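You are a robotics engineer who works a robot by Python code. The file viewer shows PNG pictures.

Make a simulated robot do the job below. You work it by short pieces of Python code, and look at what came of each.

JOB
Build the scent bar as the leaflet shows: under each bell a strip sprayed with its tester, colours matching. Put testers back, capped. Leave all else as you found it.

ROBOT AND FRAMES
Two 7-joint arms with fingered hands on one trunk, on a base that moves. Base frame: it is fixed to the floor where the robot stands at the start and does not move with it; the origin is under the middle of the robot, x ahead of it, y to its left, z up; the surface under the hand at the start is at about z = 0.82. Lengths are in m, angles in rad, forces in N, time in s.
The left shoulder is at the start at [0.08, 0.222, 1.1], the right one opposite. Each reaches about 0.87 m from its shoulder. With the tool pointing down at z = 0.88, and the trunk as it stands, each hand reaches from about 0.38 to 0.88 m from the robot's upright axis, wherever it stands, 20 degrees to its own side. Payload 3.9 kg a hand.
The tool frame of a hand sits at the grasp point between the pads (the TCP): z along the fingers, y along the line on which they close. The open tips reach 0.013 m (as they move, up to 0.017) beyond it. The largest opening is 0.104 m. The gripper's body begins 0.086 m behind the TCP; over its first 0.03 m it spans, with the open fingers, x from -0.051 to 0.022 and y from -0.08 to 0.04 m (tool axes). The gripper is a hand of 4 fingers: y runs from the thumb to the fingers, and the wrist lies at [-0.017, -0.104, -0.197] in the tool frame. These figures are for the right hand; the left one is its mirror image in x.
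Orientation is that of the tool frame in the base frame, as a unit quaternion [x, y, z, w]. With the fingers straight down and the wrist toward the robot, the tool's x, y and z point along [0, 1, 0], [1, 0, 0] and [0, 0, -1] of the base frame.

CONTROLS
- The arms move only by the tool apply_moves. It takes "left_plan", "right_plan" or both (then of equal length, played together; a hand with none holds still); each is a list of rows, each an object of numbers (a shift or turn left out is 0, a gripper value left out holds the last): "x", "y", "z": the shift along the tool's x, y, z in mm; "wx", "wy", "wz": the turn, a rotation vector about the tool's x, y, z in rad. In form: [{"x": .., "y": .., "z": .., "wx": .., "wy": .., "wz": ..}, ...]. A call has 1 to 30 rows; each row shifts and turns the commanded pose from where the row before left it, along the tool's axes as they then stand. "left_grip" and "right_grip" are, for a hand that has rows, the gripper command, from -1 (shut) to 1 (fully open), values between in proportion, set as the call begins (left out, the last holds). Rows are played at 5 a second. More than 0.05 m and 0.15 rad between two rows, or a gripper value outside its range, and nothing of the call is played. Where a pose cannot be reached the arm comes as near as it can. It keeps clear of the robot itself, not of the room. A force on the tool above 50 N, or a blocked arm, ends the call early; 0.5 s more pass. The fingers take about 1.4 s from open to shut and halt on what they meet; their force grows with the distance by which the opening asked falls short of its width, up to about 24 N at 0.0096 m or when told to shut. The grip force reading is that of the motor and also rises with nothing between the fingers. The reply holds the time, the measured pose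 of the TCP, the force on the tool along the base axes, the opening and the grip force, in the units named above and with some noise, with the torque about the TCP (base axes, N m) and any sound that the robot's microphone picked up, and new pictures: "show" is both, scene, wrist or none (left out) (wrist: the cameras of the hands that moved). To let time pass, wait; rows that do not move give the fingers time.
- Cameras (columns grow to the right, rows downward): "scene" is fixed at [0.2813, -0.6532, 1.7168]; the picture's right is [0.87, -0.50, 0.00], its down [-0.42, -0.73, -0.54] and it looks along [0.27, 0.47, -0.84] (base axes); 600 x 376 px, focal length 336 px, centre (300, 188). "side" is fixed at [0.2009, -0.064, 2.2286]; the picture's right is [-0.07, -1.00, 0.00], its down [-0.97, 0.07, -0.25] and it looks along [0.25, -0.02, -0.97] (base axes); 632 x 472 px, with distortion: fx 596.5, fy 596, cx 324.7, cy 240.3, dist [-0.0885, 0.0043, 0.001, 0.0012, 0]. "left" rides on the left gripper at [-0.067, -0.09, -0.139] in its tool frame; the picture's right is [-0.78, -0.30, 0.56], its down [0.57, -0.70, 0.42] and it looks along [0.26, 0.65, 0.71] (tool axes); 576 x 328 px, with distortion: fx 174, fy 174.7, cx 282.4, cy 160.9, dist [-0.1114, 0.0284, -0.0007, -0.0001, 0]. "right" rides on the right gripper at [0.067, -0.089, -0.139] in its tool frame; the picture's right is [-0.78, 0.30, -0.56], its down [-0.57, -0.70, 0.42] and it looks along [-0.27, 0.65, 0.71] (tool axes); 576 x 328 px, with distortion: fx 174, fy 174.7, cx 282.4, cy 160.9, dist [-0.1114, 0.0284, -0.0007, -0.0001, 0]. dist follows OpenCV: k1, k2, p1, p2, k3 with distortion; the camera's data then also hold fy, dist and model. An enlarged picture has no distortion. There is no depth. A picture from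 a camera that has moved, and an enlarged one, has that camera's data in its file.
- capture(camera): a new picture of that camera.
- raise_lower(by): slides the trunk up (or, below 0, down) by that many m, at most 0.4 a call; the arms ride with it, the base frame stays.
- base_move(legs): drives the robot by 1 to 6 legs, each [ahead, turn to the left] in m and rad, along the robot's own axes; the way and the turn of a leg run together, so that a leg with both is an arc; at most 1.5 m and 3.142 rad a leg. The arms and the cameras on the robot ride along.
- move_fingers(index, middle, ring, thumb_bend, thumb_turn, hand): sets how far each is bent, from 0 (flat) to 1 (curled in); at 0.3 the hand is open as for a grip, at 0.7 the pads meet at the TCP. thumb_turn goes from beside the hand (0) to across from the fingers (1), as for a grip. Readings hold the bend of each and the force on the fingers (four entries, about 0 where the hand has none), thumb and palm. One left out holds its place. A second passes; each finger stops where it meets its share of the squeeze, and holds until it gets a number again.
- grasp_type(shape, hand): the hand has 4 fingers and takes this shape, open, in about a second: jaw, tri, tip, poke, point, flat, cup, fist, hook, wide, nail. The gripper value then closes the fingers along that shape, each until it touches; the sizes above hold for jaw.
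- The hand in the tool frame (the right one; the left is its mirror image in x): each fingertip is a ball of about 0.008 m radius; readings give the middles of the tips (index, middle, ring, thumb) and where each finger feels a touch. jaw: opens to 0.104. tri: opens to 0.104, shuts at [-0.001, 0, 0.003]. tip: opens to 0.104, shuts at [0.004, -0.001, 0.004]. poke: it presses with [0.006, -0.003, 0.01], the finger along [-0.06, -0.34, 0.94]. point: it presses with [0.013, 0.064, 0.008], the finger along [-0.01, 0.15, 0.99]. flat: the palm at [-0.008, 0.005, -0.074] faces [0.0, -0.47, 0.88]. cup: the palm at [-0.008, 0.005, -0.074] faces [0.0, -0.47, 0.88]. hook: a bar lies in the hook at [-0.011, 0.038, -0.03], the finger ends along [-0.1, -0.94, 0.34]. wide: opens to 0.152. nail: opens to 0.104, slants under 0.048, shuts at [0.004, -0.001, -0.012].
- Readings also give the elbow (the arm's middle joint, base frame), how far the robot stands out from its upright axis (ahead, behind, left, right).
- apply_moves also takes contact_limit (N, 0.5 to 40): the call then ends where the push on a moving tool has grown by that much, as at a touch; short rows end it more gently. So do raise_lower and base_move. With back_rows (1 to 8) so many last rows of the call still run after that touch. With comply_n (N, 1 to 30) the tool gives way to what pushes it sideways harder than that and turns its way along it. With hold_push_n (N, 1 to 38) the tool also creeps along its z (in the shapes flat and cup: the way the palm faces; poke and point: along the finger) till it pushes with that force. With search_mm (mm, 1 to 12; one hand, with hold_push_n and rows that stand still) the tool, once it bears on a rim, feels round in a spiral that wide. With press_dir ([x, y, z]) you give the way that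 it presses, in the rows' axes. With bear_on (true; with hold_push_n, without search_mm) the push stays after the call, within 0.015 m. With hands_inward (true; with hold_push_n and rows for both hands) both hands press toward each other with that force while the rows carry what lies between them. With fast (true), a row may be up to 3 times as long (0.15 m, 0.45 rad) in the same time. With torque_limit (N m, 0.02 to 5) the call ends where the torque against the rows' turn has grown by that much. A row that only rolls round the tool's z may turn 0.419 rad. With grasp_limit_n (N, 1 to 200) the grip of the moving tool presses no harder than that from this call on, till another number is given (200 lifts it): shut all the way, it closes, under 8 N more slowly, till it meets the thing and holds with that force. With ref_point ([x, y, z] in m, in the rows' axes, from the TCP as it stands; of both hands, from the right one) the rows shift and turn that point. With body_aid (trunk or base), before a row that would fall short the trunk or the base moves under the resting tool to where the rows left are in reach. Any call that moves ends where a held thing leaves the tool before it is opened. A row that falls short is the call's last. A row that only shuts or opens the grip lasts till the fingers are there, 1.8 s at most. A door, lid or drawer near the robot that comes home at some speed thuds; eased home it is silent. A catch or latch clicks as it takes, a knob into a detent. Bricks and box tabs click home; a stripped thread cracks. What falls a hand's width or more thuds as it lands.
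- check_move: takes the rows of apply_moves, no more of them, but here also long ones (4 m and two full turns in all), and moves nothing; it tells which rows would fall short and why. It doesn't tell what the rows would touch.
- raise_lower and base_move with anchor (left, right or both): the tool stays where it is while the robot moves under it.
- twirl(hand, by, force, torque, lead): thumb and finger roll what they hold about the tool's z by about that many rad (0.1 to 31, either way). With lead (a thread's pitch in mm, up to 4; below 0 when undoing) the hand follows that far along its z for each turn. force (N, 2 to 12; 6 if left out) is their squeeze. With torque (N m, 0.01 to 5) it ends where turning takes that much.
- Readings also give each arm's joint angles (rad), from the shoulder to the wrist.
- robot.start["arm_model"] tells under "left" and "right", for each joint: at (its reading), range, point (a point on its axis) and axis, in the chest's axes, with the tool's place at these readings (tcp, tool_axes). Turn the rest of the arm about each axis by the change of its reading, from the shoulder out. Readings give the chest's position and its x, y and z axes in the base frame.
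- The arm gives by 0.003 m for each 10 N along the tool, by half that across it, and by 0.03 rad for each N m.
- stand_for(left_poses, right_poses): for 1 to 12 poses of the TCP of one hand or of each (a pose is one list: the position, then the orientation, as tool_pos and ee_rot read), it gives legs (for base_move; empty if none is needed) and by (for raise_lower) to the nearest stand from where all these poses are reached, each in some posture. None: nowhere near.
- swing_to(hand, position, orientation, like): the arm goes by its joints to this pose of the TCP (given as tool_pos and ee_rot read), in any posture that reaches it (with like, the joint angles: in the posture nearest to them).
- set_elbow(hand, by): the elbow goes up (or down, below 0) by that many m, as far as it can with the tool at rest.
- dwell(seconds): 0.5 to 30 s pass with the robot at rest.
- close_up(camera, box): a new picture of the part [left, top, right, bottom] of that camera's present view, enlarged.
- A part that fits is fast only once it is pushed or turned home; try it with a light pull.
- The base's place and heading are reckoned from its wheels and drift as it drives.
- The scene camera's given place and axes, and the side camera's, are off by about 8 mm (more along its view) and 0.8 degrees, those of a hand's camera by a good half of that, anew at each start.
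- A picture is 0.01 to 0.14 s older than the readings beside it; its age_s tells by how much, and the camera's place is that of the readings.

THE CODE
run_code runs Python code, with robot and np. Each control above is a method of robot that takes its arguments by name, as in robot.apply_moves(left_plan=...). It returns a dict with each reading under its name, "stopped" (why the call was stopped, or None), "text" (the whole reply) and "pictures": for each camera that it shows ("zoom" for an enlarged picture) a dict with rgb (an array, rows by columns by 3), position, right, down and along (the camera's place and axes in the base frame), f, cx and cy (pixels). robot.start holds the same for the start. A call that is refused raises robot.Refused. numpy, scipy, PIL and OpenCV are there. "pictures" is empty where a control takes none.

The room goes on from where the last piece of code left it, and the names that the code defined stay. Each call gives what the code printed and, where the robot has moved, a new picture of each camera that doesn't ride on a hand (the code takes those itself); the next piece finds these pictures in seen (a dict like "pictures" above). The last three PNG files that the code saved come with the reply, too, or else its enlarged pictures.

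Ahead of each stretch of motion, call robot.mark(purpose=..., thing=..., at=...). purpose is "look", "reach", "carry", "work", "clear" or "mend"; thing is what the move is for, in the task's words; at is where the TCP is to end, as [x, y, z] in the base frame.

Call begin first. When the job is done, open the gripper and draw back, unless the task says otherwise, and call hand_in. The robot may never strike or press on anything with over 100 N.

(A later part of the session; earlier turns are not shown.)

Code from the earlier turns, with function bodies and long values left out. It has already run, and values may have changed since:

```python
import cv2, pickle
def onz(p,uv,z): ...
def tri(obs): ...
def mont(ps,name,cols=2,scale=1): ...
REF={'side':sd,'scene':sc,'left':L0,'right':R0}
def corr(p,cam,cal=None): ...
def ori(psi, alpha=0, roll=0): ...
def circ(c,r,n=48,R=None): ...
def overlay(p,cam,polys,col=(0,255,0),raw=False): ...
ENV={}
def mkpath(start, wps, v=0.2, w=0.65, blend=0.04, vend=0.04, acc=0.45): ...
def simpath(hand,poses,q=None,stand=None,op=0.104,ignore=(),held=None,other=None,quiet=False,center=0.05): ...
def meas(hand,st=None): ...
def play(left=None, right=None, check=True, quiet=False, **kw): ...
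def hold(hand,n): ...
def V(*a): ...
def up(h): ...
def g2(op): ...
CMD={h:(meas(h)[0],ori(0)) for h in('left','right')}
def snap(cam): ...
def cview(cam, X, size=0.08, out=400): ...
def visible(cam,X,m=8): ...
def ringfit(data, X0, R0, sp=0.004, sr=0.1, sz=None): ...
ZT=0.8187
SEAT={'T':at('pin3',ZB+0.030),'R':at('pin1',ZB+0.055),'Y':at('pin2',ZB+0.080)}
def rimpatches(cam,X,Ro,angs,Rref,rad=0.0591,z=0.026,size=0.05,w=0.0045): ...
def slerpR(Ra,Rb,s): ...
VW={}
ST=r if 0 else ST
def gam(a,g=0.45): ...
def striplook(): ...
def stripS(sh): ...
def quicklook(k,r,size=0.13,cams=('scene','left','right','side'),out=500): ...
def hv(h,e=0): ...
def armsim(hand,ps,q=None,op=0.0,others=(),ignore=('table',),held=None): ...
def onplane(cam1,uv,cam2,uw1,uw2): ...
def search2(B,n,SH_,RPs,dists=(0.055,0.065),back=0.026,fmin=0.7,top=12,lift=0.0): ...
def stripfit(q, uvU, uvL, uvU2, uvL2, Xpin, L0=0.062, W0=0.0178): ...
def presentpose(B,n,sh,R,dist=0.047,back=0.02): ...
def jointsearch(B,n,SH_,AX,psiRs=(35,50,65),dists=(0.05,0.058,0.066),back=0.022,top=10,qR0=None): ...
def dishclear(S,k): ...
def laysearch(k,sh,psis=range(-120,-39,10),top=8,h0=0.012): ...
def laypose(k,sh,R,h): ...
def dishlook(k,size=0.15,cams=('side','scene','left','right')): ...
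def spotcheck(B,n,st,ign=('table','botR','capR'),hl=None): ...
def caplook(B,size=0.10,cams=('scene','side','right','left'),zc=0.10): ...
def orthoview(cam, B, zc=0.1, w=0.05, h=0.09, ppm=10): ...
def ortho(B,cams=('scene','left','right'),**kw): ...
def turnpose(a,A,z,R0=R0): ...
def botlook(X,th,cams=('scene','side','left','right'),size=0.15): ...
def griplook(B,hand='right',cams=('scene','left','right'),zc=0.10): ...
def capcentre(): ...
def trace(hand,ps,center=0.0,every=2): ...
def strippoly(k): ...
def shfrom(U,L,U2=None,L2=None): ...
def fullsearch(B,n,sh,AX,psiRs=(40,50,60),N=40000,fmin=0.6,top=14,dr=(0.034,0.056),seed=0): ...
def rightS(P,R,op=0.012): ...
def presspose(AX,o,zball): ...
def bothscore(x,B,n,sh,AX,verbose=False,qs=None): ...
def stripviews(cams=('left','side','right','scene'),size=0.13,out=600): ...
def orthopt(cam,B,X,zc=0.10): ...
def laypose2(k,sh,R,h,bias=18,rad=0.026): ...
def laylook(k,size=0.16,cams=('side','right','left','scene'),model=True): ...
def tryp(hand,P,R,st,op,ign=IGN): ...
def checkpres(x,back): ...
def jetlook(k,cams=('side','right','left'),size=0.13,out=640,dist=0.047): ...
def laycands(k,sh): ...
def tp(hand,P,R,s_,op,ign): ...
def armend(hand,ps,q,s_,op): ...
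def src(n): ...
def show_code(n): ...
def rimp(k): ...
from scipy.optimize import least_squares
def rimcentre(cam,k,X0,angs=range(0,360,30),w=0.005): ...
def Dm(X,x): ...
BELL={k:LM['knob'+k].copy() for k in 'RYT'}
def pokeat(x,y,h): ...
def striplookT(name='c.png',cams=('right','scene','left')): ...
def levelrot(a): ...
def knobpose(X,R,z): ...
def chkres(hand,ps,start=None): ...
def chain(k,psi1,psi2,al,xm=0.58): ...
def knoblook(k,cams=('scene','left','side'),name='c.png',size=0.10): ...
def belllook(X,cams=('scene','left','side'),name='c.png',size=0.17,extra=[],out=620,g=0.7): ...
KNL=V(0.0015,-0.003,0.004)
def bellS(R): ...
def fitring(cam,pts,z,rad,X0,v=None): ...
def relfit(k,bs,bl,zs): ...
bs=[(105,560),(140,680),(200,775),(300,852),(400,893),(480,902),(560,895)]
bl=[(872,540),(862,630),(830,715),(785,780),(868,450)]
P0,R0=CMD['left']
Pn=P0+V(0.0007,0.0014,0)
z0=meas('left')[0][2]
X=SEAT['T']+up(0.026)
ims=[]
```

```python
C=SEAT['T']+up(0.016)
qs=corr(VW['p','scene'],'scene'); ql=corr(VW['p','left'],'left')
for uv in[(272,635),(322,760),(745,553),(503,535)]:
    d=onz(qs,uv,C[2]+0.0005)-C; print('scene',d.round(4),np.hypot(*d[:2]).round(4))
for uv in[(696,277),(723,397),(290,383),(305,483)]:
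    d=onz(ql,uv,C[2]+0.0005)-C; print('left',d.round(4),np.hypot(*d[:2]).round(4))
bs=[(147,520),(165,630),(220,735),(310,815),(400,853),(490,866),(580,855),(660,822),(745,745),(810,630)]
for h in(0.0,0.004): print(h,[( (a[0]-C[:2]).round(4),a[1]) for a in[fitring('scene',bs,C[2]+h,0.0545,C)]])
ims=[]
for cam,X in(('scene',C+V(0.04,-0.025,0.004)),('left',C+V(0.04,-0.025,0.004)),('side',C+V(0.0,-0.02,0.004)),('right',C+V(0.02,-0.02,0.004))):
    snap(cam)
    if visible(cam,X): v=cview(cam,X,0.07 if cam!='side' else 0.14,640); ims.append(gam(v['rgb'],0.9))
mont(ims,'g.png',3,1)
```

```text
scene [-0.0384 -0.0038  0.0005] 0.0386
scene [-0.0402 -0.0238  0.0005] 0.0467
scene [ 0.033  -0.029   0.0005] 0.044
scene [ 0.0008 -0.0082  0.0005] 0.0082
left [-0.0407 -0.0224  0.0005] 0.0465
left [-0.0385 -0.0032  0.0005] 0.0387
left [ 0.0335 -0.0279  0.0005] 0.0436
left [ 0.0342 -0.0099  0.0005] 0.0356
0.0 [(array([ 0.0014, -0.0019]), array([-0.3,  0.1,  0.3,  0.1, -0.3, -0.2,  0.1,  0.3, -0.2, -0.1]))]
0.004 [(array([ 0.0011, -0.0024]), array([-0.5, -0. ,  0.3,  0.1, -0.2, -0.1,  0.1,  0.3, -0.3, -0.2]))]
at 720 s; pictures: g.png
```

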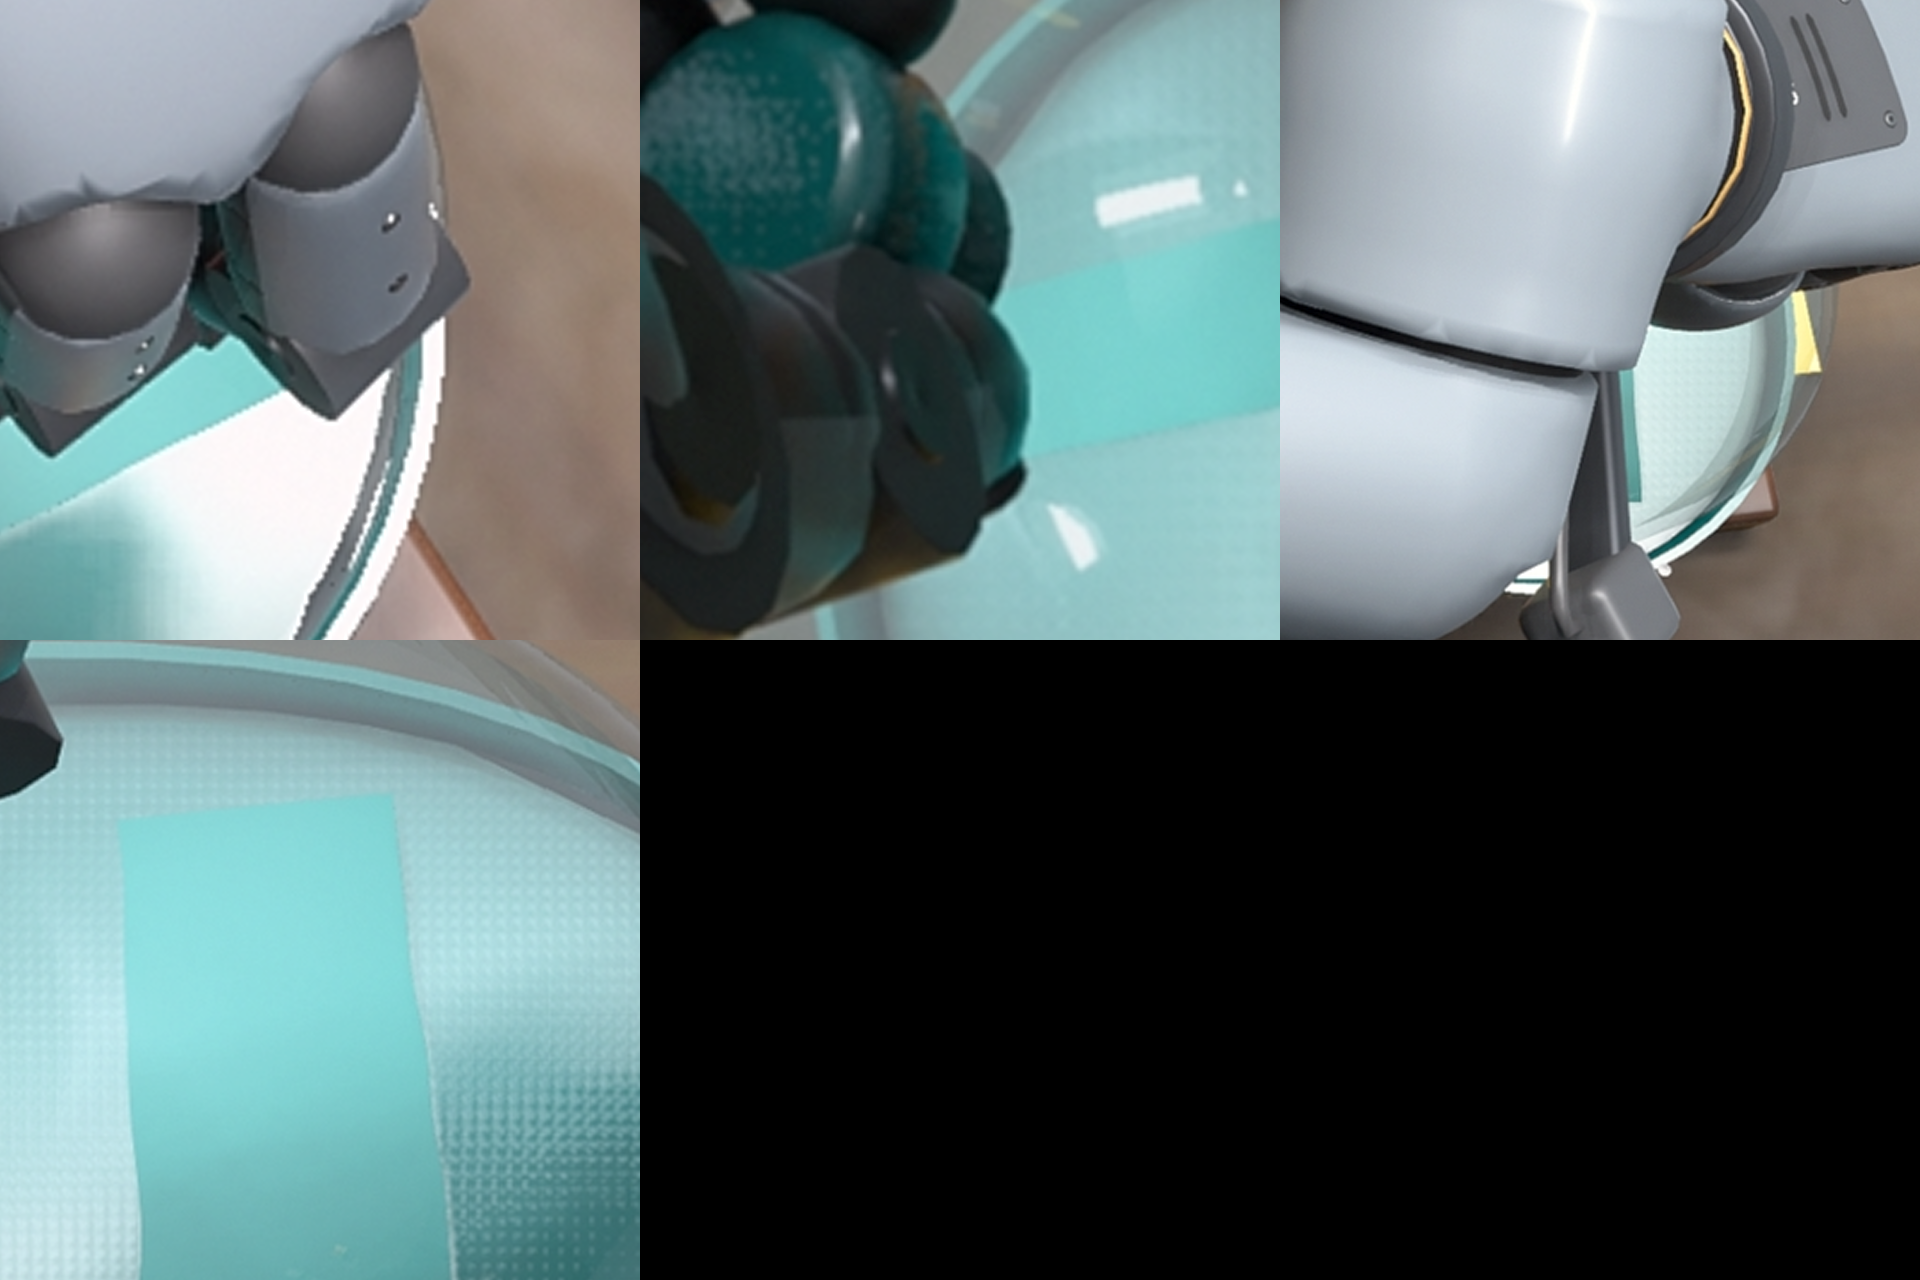

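```python
v=cview('right',C+V(0.02,-0.02,0.004),0.07,640); q=corr(v,'right')
for uv in[(120,180),(392,155)]:
    d=onz(q,uv,C[2]+0.0005)-C; print('right',d.round(4),np.hypot(*d[:2]).round(4))
data=[]
for cam in('scene','left','right'):
    d,_=rimpatches(cam,SEAT['T']+(V(-0.001,0.002,0) if cam=='left' else 0),np.eye(3),list(range(0,360,30)),np.eye(3),w=0.004); data+=d
    try:
        o=ringfit(d,SEAT['T'],np.eye(3)); print(cam,(o[0]-SEAT['T']).round(4),o[1][:,2].round(3))
    except Exception as e: print(cam,e)
v=cview('right',C+V(0.0,-0.01,0.02),0.17,900); p=REF['right']
mont([gam(v['rgb'],0.9),cv2.resize(p['rgb'][:, :328],(900,900))],'h.png',2,1)
```

```text
right [ 0.0421 -0.0088  0.0005] 0.043
right [ 0.0404 -0.027   0.0005] 0.0485
shift mm [-1.   1.2 -4.2] +- [0.5 0.4 1. ] axis lean deg [ 2.7 -2.3] +- [0.7 0.9] rms mm 0.35
scene [-0.001   0.0012 -0.0042] [ 0.048 -0.04   0.998]
shift mm [-1.   2.3  0.4] +- [0.2 0.1 0.3] axis lean deg [ 0.6 -1. ] +- [0.2 0.3] rms mm 0.30
left [-0.001   0.0023  0.0004] [ 0.011 -0.017  1.   ]
shift mm [ 1.2  0.4 -4.7] +- [0.4 0.3 0.9] axis lean deg [0.3 3.5] +- [0.6 0.4] rms mm 0.34
right [ 0.0012  0.0004 -0.0047] [0.005 0.062 0.998]
at 720 s; pictures: h.png
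```

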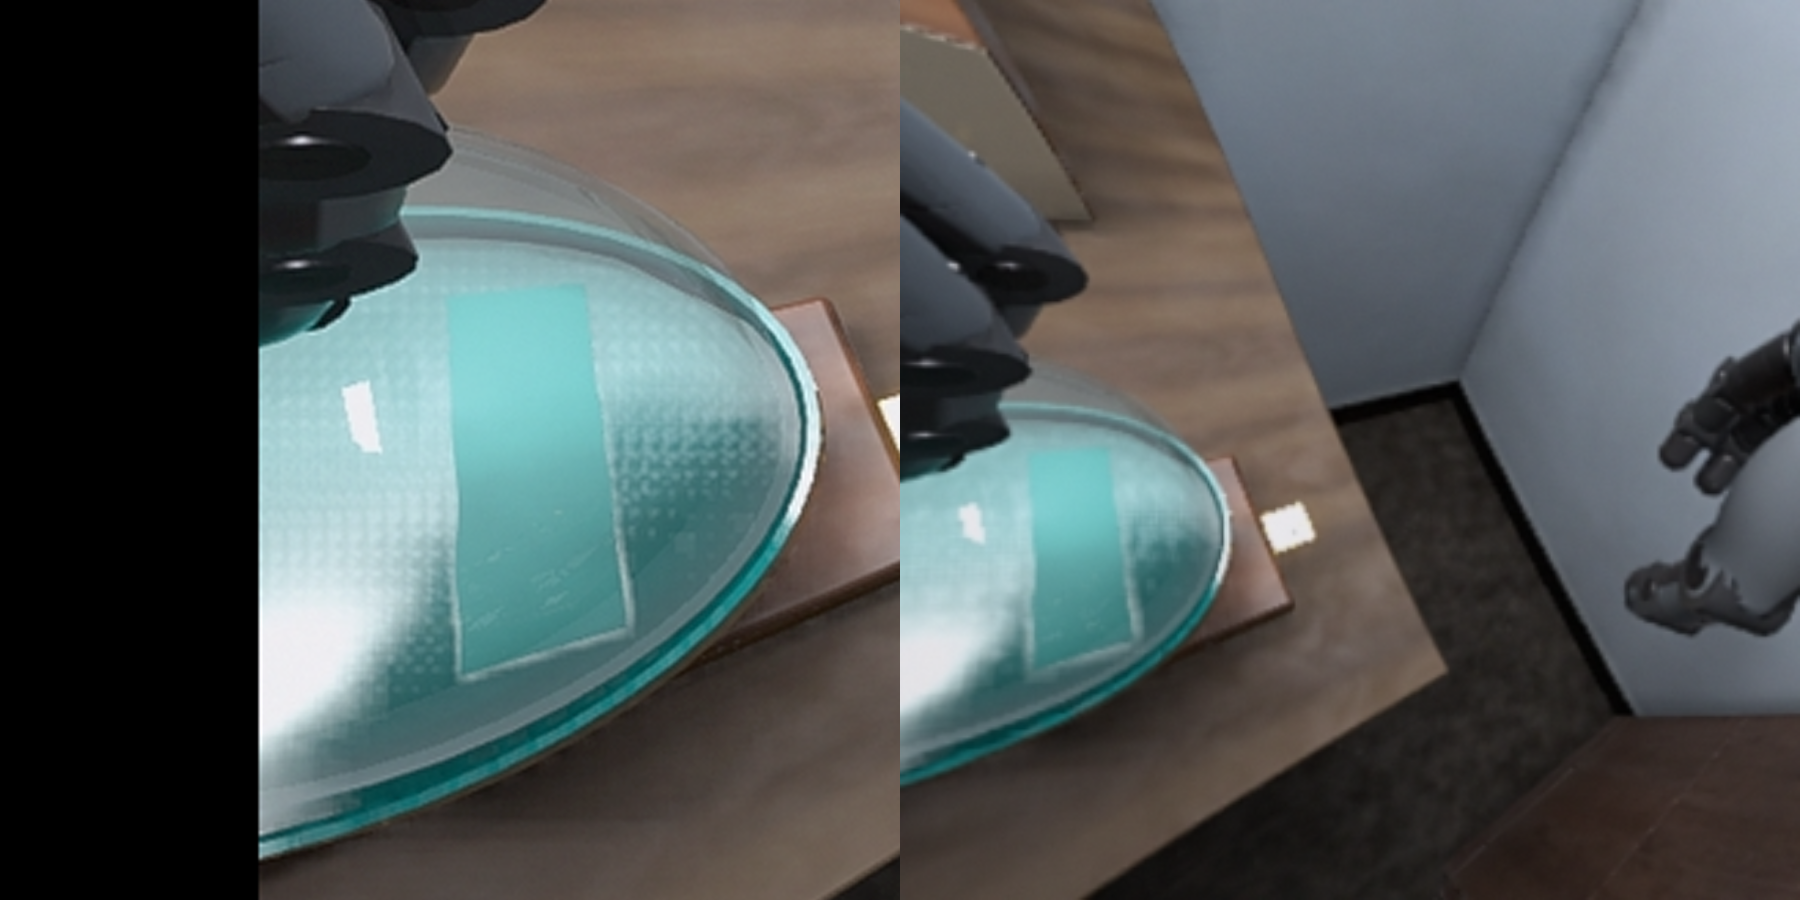

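```python
P0,R0=CMD['left']; Pn=P0+V(-0.0004,0.0006,0); z0=meas('left')[0][2]
play(left=[(Pn-up(h),R0) for h in(0.001,0.002,0.003,0.004,0.005)],contact_limit=4)
if ST['stopped']: CMD['left']=meas('left')
print('went down',z0-meas('left')[0][2])
X=SEAT['T']+up(0.026); ims=[]
for cam in('scene','left','right'):
    snap(cam); v=cview(cam,X,0.15,660); VW['p',cam]=v; ims.append(v['rgb'])
mont(ims,'f.png',3,1)
```

```text
t 721.1 stopped: stopped in row 4 (left hand): the force on the tool changed by as much as was asked; the commanded pose now lies on the row's line, as far along as the tool got {'left_touch': [[-0.0054, 0.0054, 0.0057], [0.0089, 0.0076, 0.0041], None, [0.0005, -0.0139, 0.0036]], "left joints allow a turn about the tool's z of": [0.175, -0.524], 'stopped in row 4 (left hand)': "the force on the tool changed by as much as was asked; the commanded pose now lies on the row's line, as far along as the tool got"}
  left [ 0.3906 -0.504   0.987 ] dcmd [0.  0.7 4. ] [0. 0. 0.] F [-0.1, -0.6, 0.2] T [-0.02, 0.01, -0.01] op 0.0124 gf 10.8 ff [7.1, 6.2, 0.0, 0.0, 11.8, 0.1] 
     q [1.522, -0.112, -1.623, 0.916, 1.257, -0.654, 0.611] elbow [0.3481, -0.0583, 1.2772] chestz 1.3143
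went down 0.0010000000000000009
at 721 s; pictures: scene, side, f.png
```

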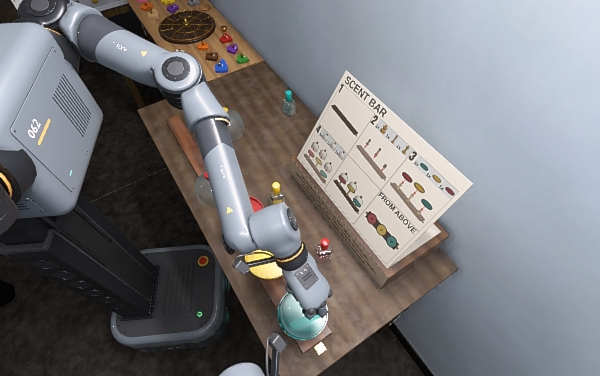

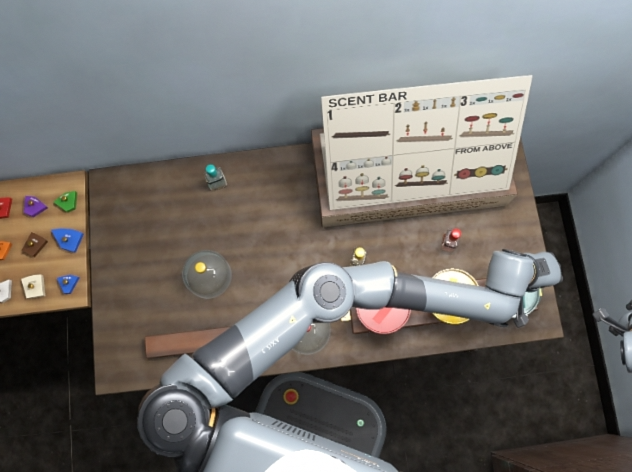

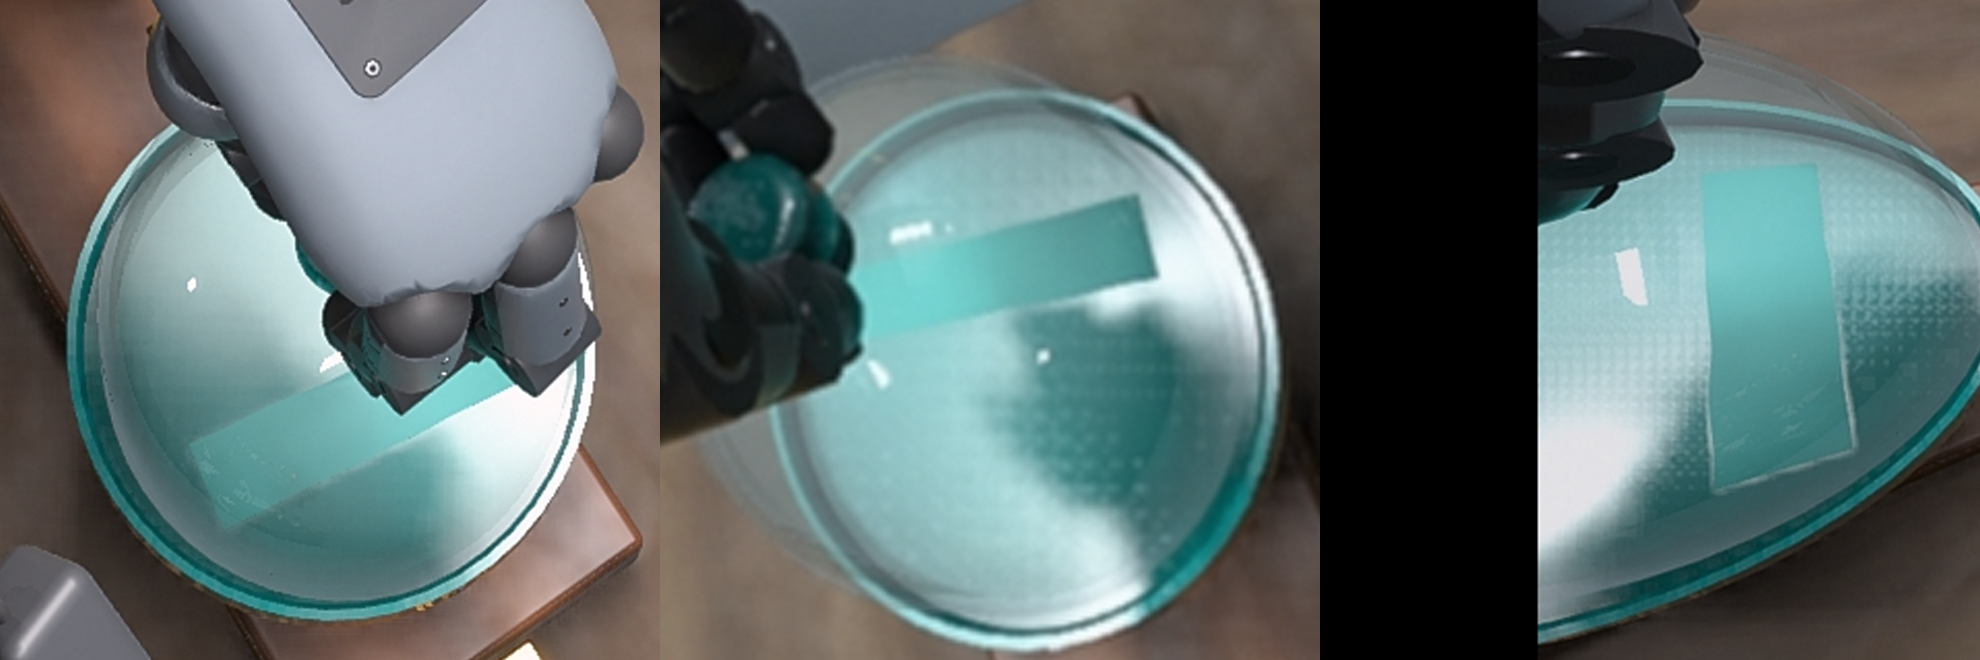

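```python
def setbell(k):
    c=SEAT[k]; ENV['bell'+k]=('cyl',c[:2].copy(),0.055,c[2]+0.016,c[2]+0.016+0.075); ENV['knob'+k]=('cyl',c[:2].copy(),0.012,c[2]+0.016,c[2]+0.016+0.103)
setbell('T')
P0,R0=CMD['left']
def chainY(psi1,psi2):
    R1=ori(psi1,0); R2=ori(psi2,0); Pk=knobpose(BELL['Y'],R1,ZT+0.0995); Pd=knobpose(SEAT['Y'],R2,SEAT['Y'][2]+0.016+0.1)
    pa=mkpath(CMD['left'],[(P0+up(0.045),R0),(V(0.44,-0.30,1.04),R0),(V(0.53,-0.03,1.01),slerpR(R0,R1,0.6)),(V(0.50,0.17,0.985),R1),(Pk+up(0.05),R1),(Pk+up(0.026),R1)],v=0.25,w=0.6,blend=0.035)
    pb=mkpath((Pk,R1),[(Pk+up(0.025),R1),(V(0.54,0.10,1.0),R1),(V(0.525,-0.06,1.06),slerpR(R1,R2,0.4)),(V(0.45,-0.23,1.085),slerpR(R1,R2,0.8)),(Pd+up(0.052),R2),(Pd+up(0.022),R2)],v=0.2,w=0.5,blend=0.03,vend=0.03,acc=0.35)
    return pa,pb,Pk,Pd,R1,R2
for psi1 in(-90,-78,-65):
    pa,pb,Pk,Pd,R1,R2=chainY(psi1,-78); c=chkres('left',pa+[(Pk,R1)]+pb+[(Pd,R2)]); print(psi1,c['text'][:150].replace('\n',' '))
    o=simpath('left',pa+[(Pk,R1)],op=0.048,ignore=('knobY','bellY')); simpath('left',pb,q=o['q'],op=0.03,held=bellS(R1),ignore=('table','bellY','knobY'))
```

```text
-90 every row is in reach left fingertips at the last pose, as now bent (base frame): [[0.372, -0.365, 1.031], [0.391, -0.362, 1.031], [0.406, -0.342, 1.1
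left rows 20 ikerr 0.000 margin 0.28 self 0.057 dq 0.28 elbowz 1.28 [(13, 'knobT', 0, 'hand'), (34, 'bellT', 0, 'hand')] q [ 0.88  1.87 -1.59  2.08  2.48 -0.5  -1.53]
Traceback (most recent call last):
  File "code379", line 12, in <module>
    o=simpath('left',pa+[(Pk,R1)],op=0.048,ignore=('knobY','bellY')); simpath('left',pb,q=o['q'],op=0.03,held=bellS(R1),ignore=('table','bellY','knobY'))
                                                                                          ~^^^^^
TypeError: tuple indices must be integers or slices, not str
at 721 s; pictures: scene, side
```

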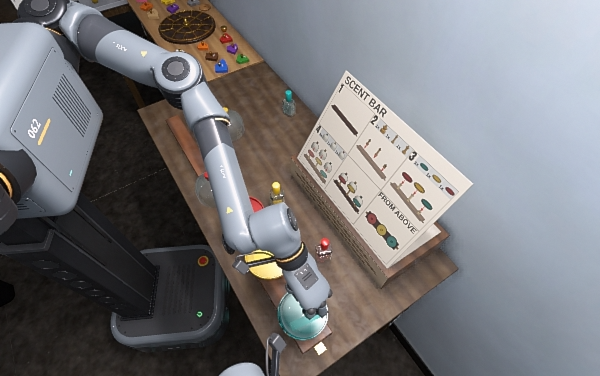

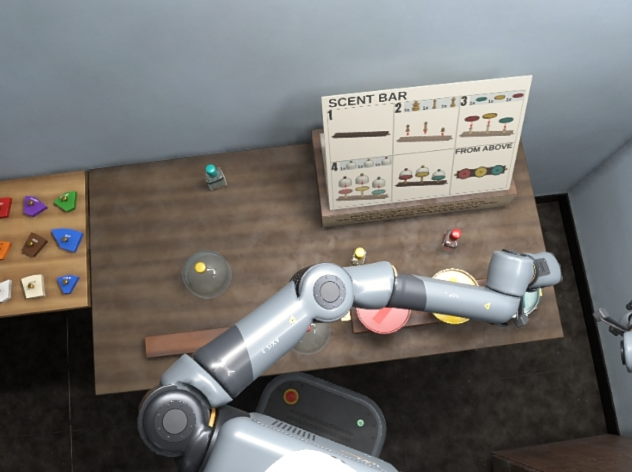

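```python
print([type(a) for a in o])
qi=[i for i,a in enumerate(o) if isinstance(a,np.ndarray) and a.shape==(7,)][0]
for psi1 in(-90,-78):
    pa,pb,Pk,Pd,R1,R2=chainY(psi1,-78); c=chkres('left',pa+[(Pk,R1)]+pb+[(Pd,R2)]); print(psi1,c['text'][:100].replace('\n',' '))
    o=simpath('left',pa+[(Pk,R1)],op=0.048,ignore=('knobY','bellY')); simpath('left',pb,q=o[qi],op=0.03,held=bellS(R1),ignore=('table','bellY','knobY'))
```

```text
[<class 'numpy.ndarray'>, <class 'dict'>]
-90 every row is in reach left fingertips at the last pose, as now bent (base frame): [[0.372, -0.365, 1
left rows 20 ikerr 0.000 margin 0.28 self 0.057 dq 0.28 elbowz 1.28 [(13, 'knobT', 0, 'hand'), (34, 'bellT', 0, 'hand')] q [ 0.88  1.87 -1.59  2.08  2.48 -0.5  -1.53]
left rows 20 ikerr 0.000 margin 0.28 self 0.115 dq 0.21 elbowz 1.27 [(11, 'dishY', 19, 'held'), (26, 'postL', 19, 'held')] q [ 1.31  0.5  -1.4   1.85  0.88 -0.97  0.83]
-78 every row is in reach left fingertips at the last pose, as now bent (base frame): [[0.372, -0.365, 1
left rows 20 ikerr 0.000 margin 0.20 self 0.057 dq 0.32 elbowz 1.28 [(13, 'knobT', 0, 'hand'), (34, 'bellT', 0, 'hand')] q [ 0.95  1.91 -1.71  2.16  2.42 -0.33 -1.34]
left rows 20 ikerr 0.000 margin 0.23 self 0.115 dq 0.22 elbowz 1.27 [(11, 'dishY', 19, 'held'), (26, 'postL', 19, 'held')] q [ 1.31  0.5  -1.39  1.85  0.88 -0.98  0.83]
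at 721 s; pictures: scene, side
```

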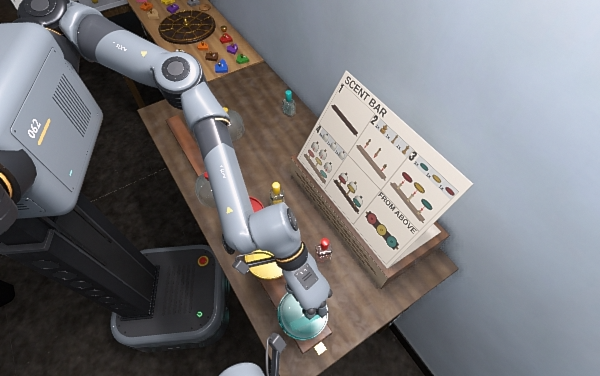

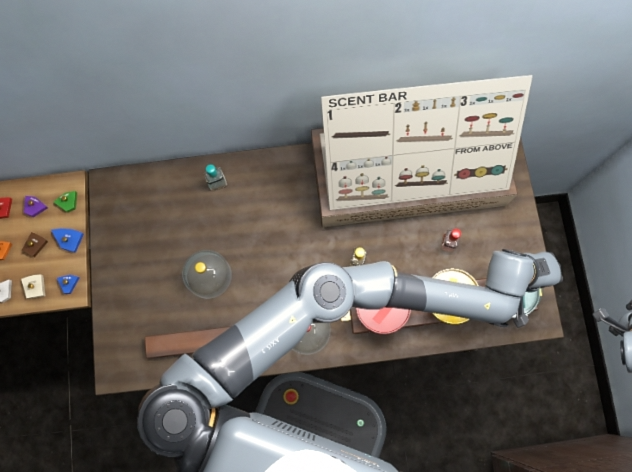

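```python
robot.mark(purpose='clear',thing='teal bell',at=(P0+up(0.045)).round(4).tolist())
play(left=hold('left',3),left_grip=g2(0.048))
X=SEAT['T']+up(0.026); ims=[]
for cam in('scene','left','right'):
    snap(cam); v=cview(cam,X,0.15,660); VW['p',cam]=v; ims.append(v['rgb'])
mont(ims,'g.png',3,1)
```

```text
t 723.0 stopped: None {'left_mean force': [-0.06, 0.29, 0.2], 'right_mean force': [0.03, -0.02, -0.23], "left joints allow a turn about the tool's z of": [0.175, -0.524]}
  left [ 0.3906 -0.504   0.9868] dcmd [ 0.   0.  -0.2] [0. 0. 0.] F [-0.2, 0.4, -0.4] T [0.02, 0.0, 0.03] op 0.0479 gf 0.1 ff [0.1, 0.0, 0.0, 0.1, 0.0, 0.1] 
     q [1.522, -0.113, -1.623, 0.915, 1.258, -0.654, 0.609] elbow [0.3481, -0.0583, 1.2772] chestz 1.3143
at 723 s; pictures: scene, side, g.png
```

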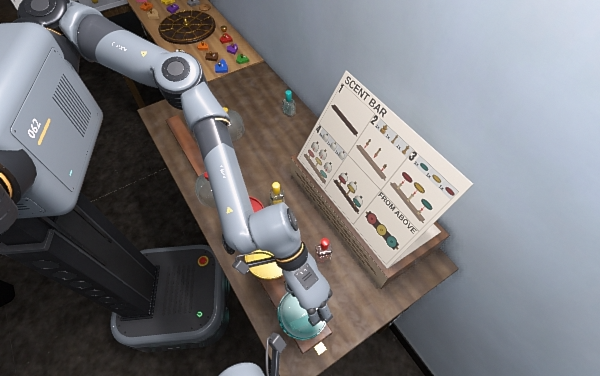

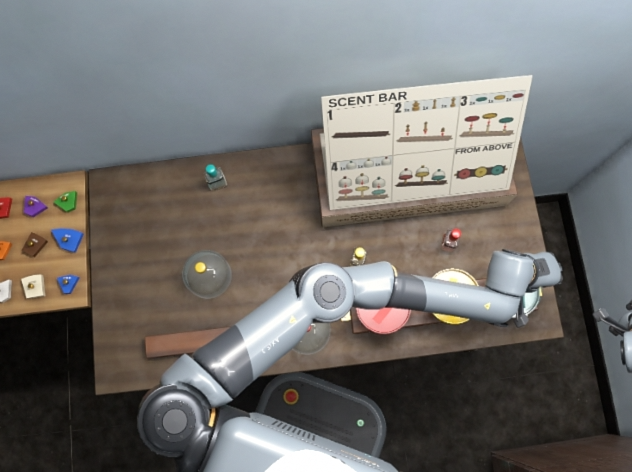

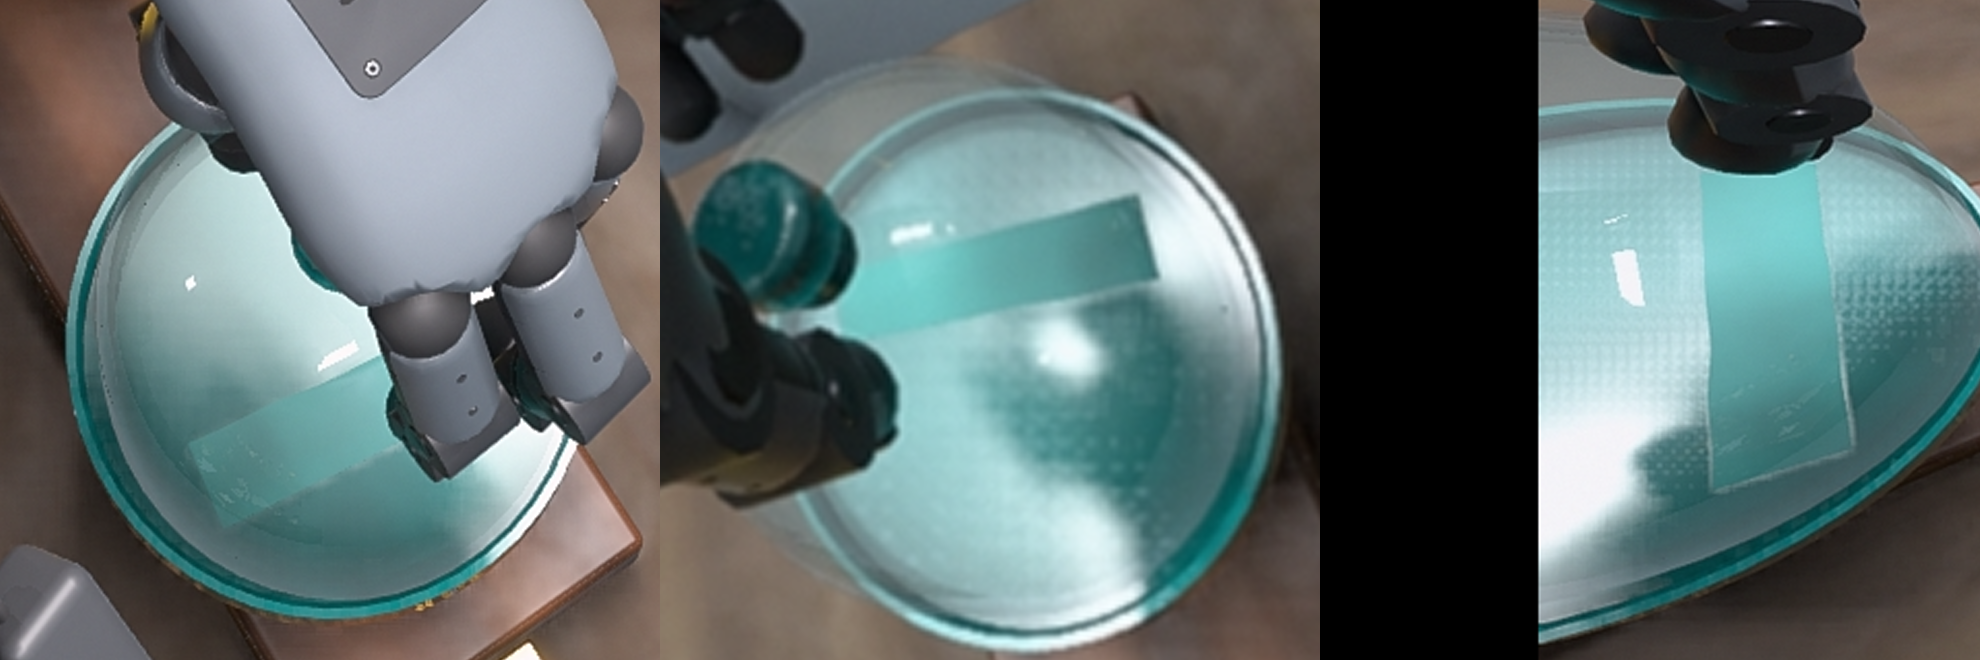

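```python
P0,R0=CMD['left']; R1=ori(-84,0); Pk=knobpose(BELL['Y'],R1,ZT+0.0995); cor=V(0.009,-0.001,-0.002)
pa=mkpath(CMD['left'],[(P0+up(0.045),R0),(V(0.44,-0.30,1.04),R0),(V(0.53,-0.03,1.01),slerpR(R0,R1,0.6)),(V(0.505,0.17,0.985),R1),(Pk+cor+up(0.05),R1),(Pk+cor+up(0.026),R1)],v=0.25,w=0.6,blend=0.035)
robot.mark(purpose='reach',thing='yellow bell',at=Pk.round(4).tolist())
play(left=pa)
knoblook('Y',name='c.png'); Pm,Rm=meas('left'); print(Pm+Rm@KNL-BELL['Y'])
ims=[]; X=SEAT['T']+up(0.016)
for cam in('scene','side','right'):
    snap(cam); v=cview(cam,X+up(0.04),0.16,660); VW['t',cam]=v; w_=dict(v); w_['rgb']=gam(v['rgb'],0.9); ims.append(overlay(w_,cam,[circ(X+up(0.1017),0.012,24)]))
mont(ims,'d.png',3,1)
```

```text
t 727.2 stopped: None {"left joints allow a turn about the tool's z of": [3.142, -0.175]}
  left [0.4853 0.2013 0.9427] dcmd [3.5 3.8 0.5] [ 0.1  0.  -0.3] F [-0.8, 0.0, 0.1] T [0.0, 0.02, -0.01] op 0.0479 gf 0.0 ff [0.0, 0.0, 0.0, 0.0, 0.0, 0.0] 
     q [1.229, 1.944, -1.897, 2.129, 2.423, -0.497, -1.391] elbow [0.2844, 0.4206, 1.3992] chestz 1.3112
[0.0125 0.0028 0.0173]
at 727 s; pictures: scene, side, c.png, d.png
```

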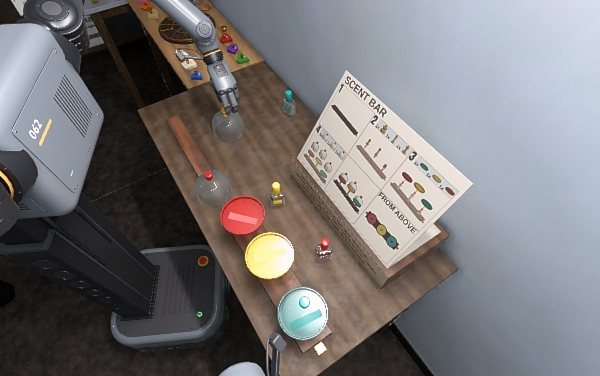

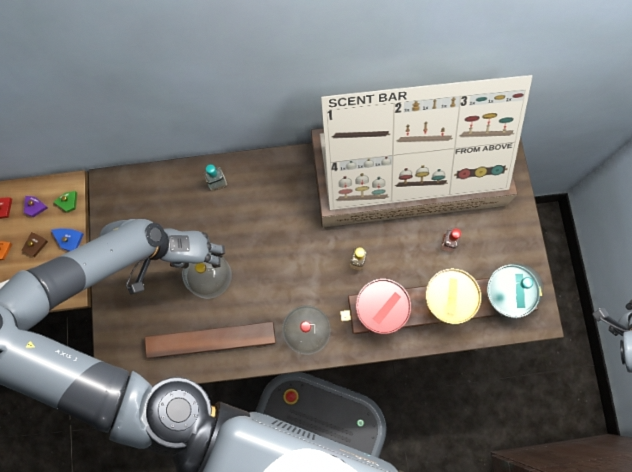

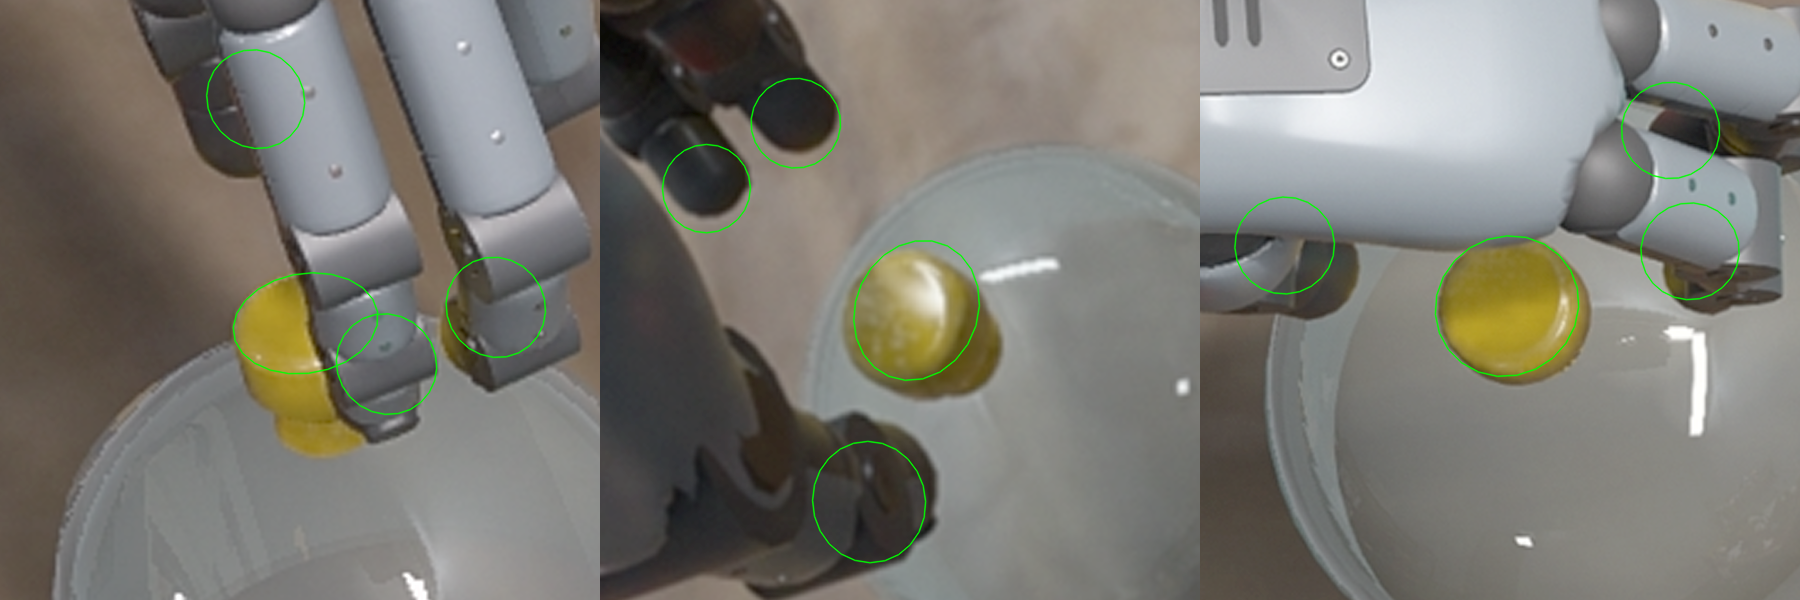

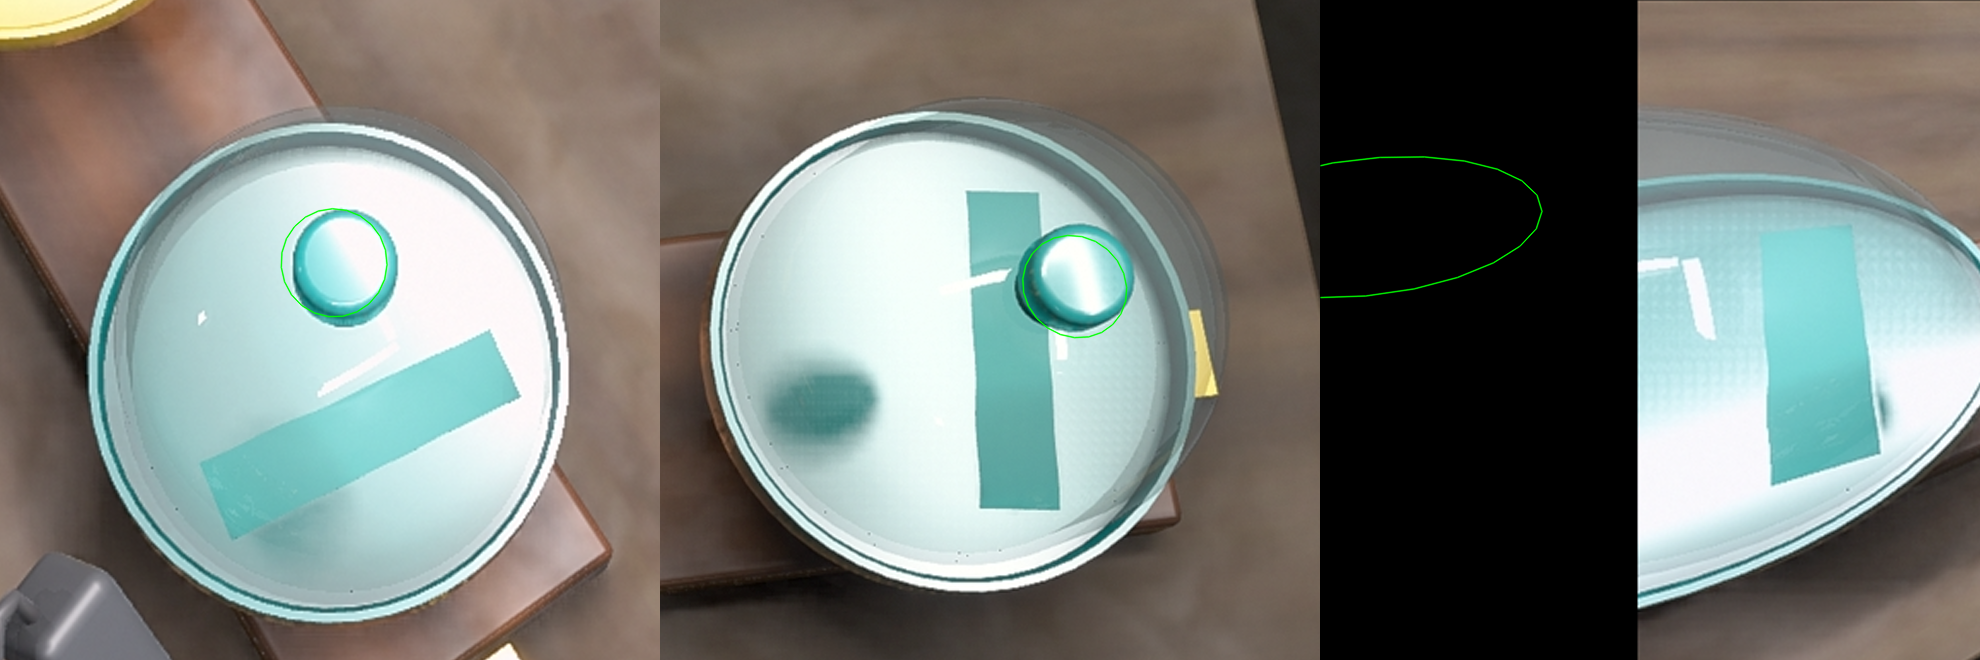

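```python
def tri2(o):
    X=tri(o); return X[0] if isinstance(X,tuple) else X
print('teal knob',(tri2([(corr(VW['t','scene'],'scene'),(346,263)),(corr(VW['t','side'],'side'),(425,275))])-SEAT['T']-up(0.016)).round(4))
Pm,Rm=meas('left'); T=Pm+np.array(ST['left_fingertips'])@Rm.T
ql=corr(VW['p','left'],'left'); qs=corr(VW['p','scene'],'scene'); qd=corr(VW['p','side'],'side')
print('knob by left cam',(onz(ql,(899-600,315),0.9208)-BELL['Y']).round(4))
for i,uv in((1,(707-600,172)),(0,(794-600,108))): print('left tip',i,(onz(ql,uv,T[i][2])-T[i]).round(4))
print('thumb',(tri2([(qs,(240,128)),(qd,(1310-1200,270))])-T[3]).round(4))
print(ST['left_fingertips'])
```

```text
teal knob [ 0.002 -0.002  0.104]
knob by left cam [ 0.0029  0.0001 -0.0006]
left tip 1 [-0.0009 -0.003   0.    ]
left tip 0 [-0.0006 -0.003   0.    ]
thumb [-0.0044 -0.0039 -0.0013]
[[-0.0107, 0.0325, 0.0049], [0.01, 0.0316, 0.0042], [0.0303, -0.0065, -0.0542], [-0.0001, -0.0332, 0.0028]]
at 727 s; pictures: none, as the robot has not moved
```

```python
P0,R0=CMD['left']; Pn=P0+V(-0.0085,0.0003,0); dz=meas('left')[0][2]-0.9175
rows=[(P0+(Pn-P0)*0.7-up(dz*0.15),R0)]+[(Pn-up(dz*s),R0) for s in(0.45,0.75,0.93,1.0)]
play(left=rows)
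play(left=hold('left',6),left_grip=-1,grasp_limit_n=11)
print(ST['left_fingertips'],ST.get('left_touch'))
knoblook('Y',name='e.png')
```

```text
t 728.6 stopped: None {"left joints allow a turn about the tool's z of": [3.142, -0.175]}
  left [0.4752 0.1986 0.9173] dcmd [1.9 0.8 0.3] [ 0.1  0.  -0.3] F [-0.3, 0.5, 0.5] T [-0.01, 0.0, -0.01] op 0.0479 gf 0.0 ff [0.0, 0.0, 0.0, 0.0, 0.0, 0.1] 
     q [1.185, 1.885, -1.92, 2.101, 2.477, -0.435, -1.468] elbow [0.2986, 0.4159, 1.3935] chestz 1.3114
t 731.1 stopped: None {'left_mean force': [-0.04, -0.24, 0.54], 'left_touch': [[-0.0033, 0.0054, 0.0047], [0.0079, 0.0057, 0.0044], None, [0.001, -0.0154, 0.0043]], 'right_mean force': [-0.02, -0.01, 0.11], "left joints allow a turn about the tool's z of": [3.142, -0.175]}
  left [0.4752 0.1988 0.9177] dcmd [1.9 1.  0.7] [ 0.1  0.  -0.3] F [0.6, -0.9, 1.9] T [-0.02, 0.01, 0.0] op 0.0121 gf 8.0 ff [5.3, 2.3, 0.1, 0.0, 7.2, 0.1] 
     q [1.185, 1.885, -1.918, 2.101, 2.475, -0.436, -1.466] elbow [0.2986, 0.4159, 1.3935] chestz 1.3114
[[-0.0076, 0.009, 0.0046], [0.011, 0.011, 0.0035], [0.0299, -0.0067, -0.0627], [0.0, -0.0218, 0.0034]] [[-0.0033, 0.0054, 0.0047], [0.0079, 0.0057, 0.0044], None, [0.001, -0.0154, 0.0043]]
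at 731 s; pictures: scene, side, e.png
```

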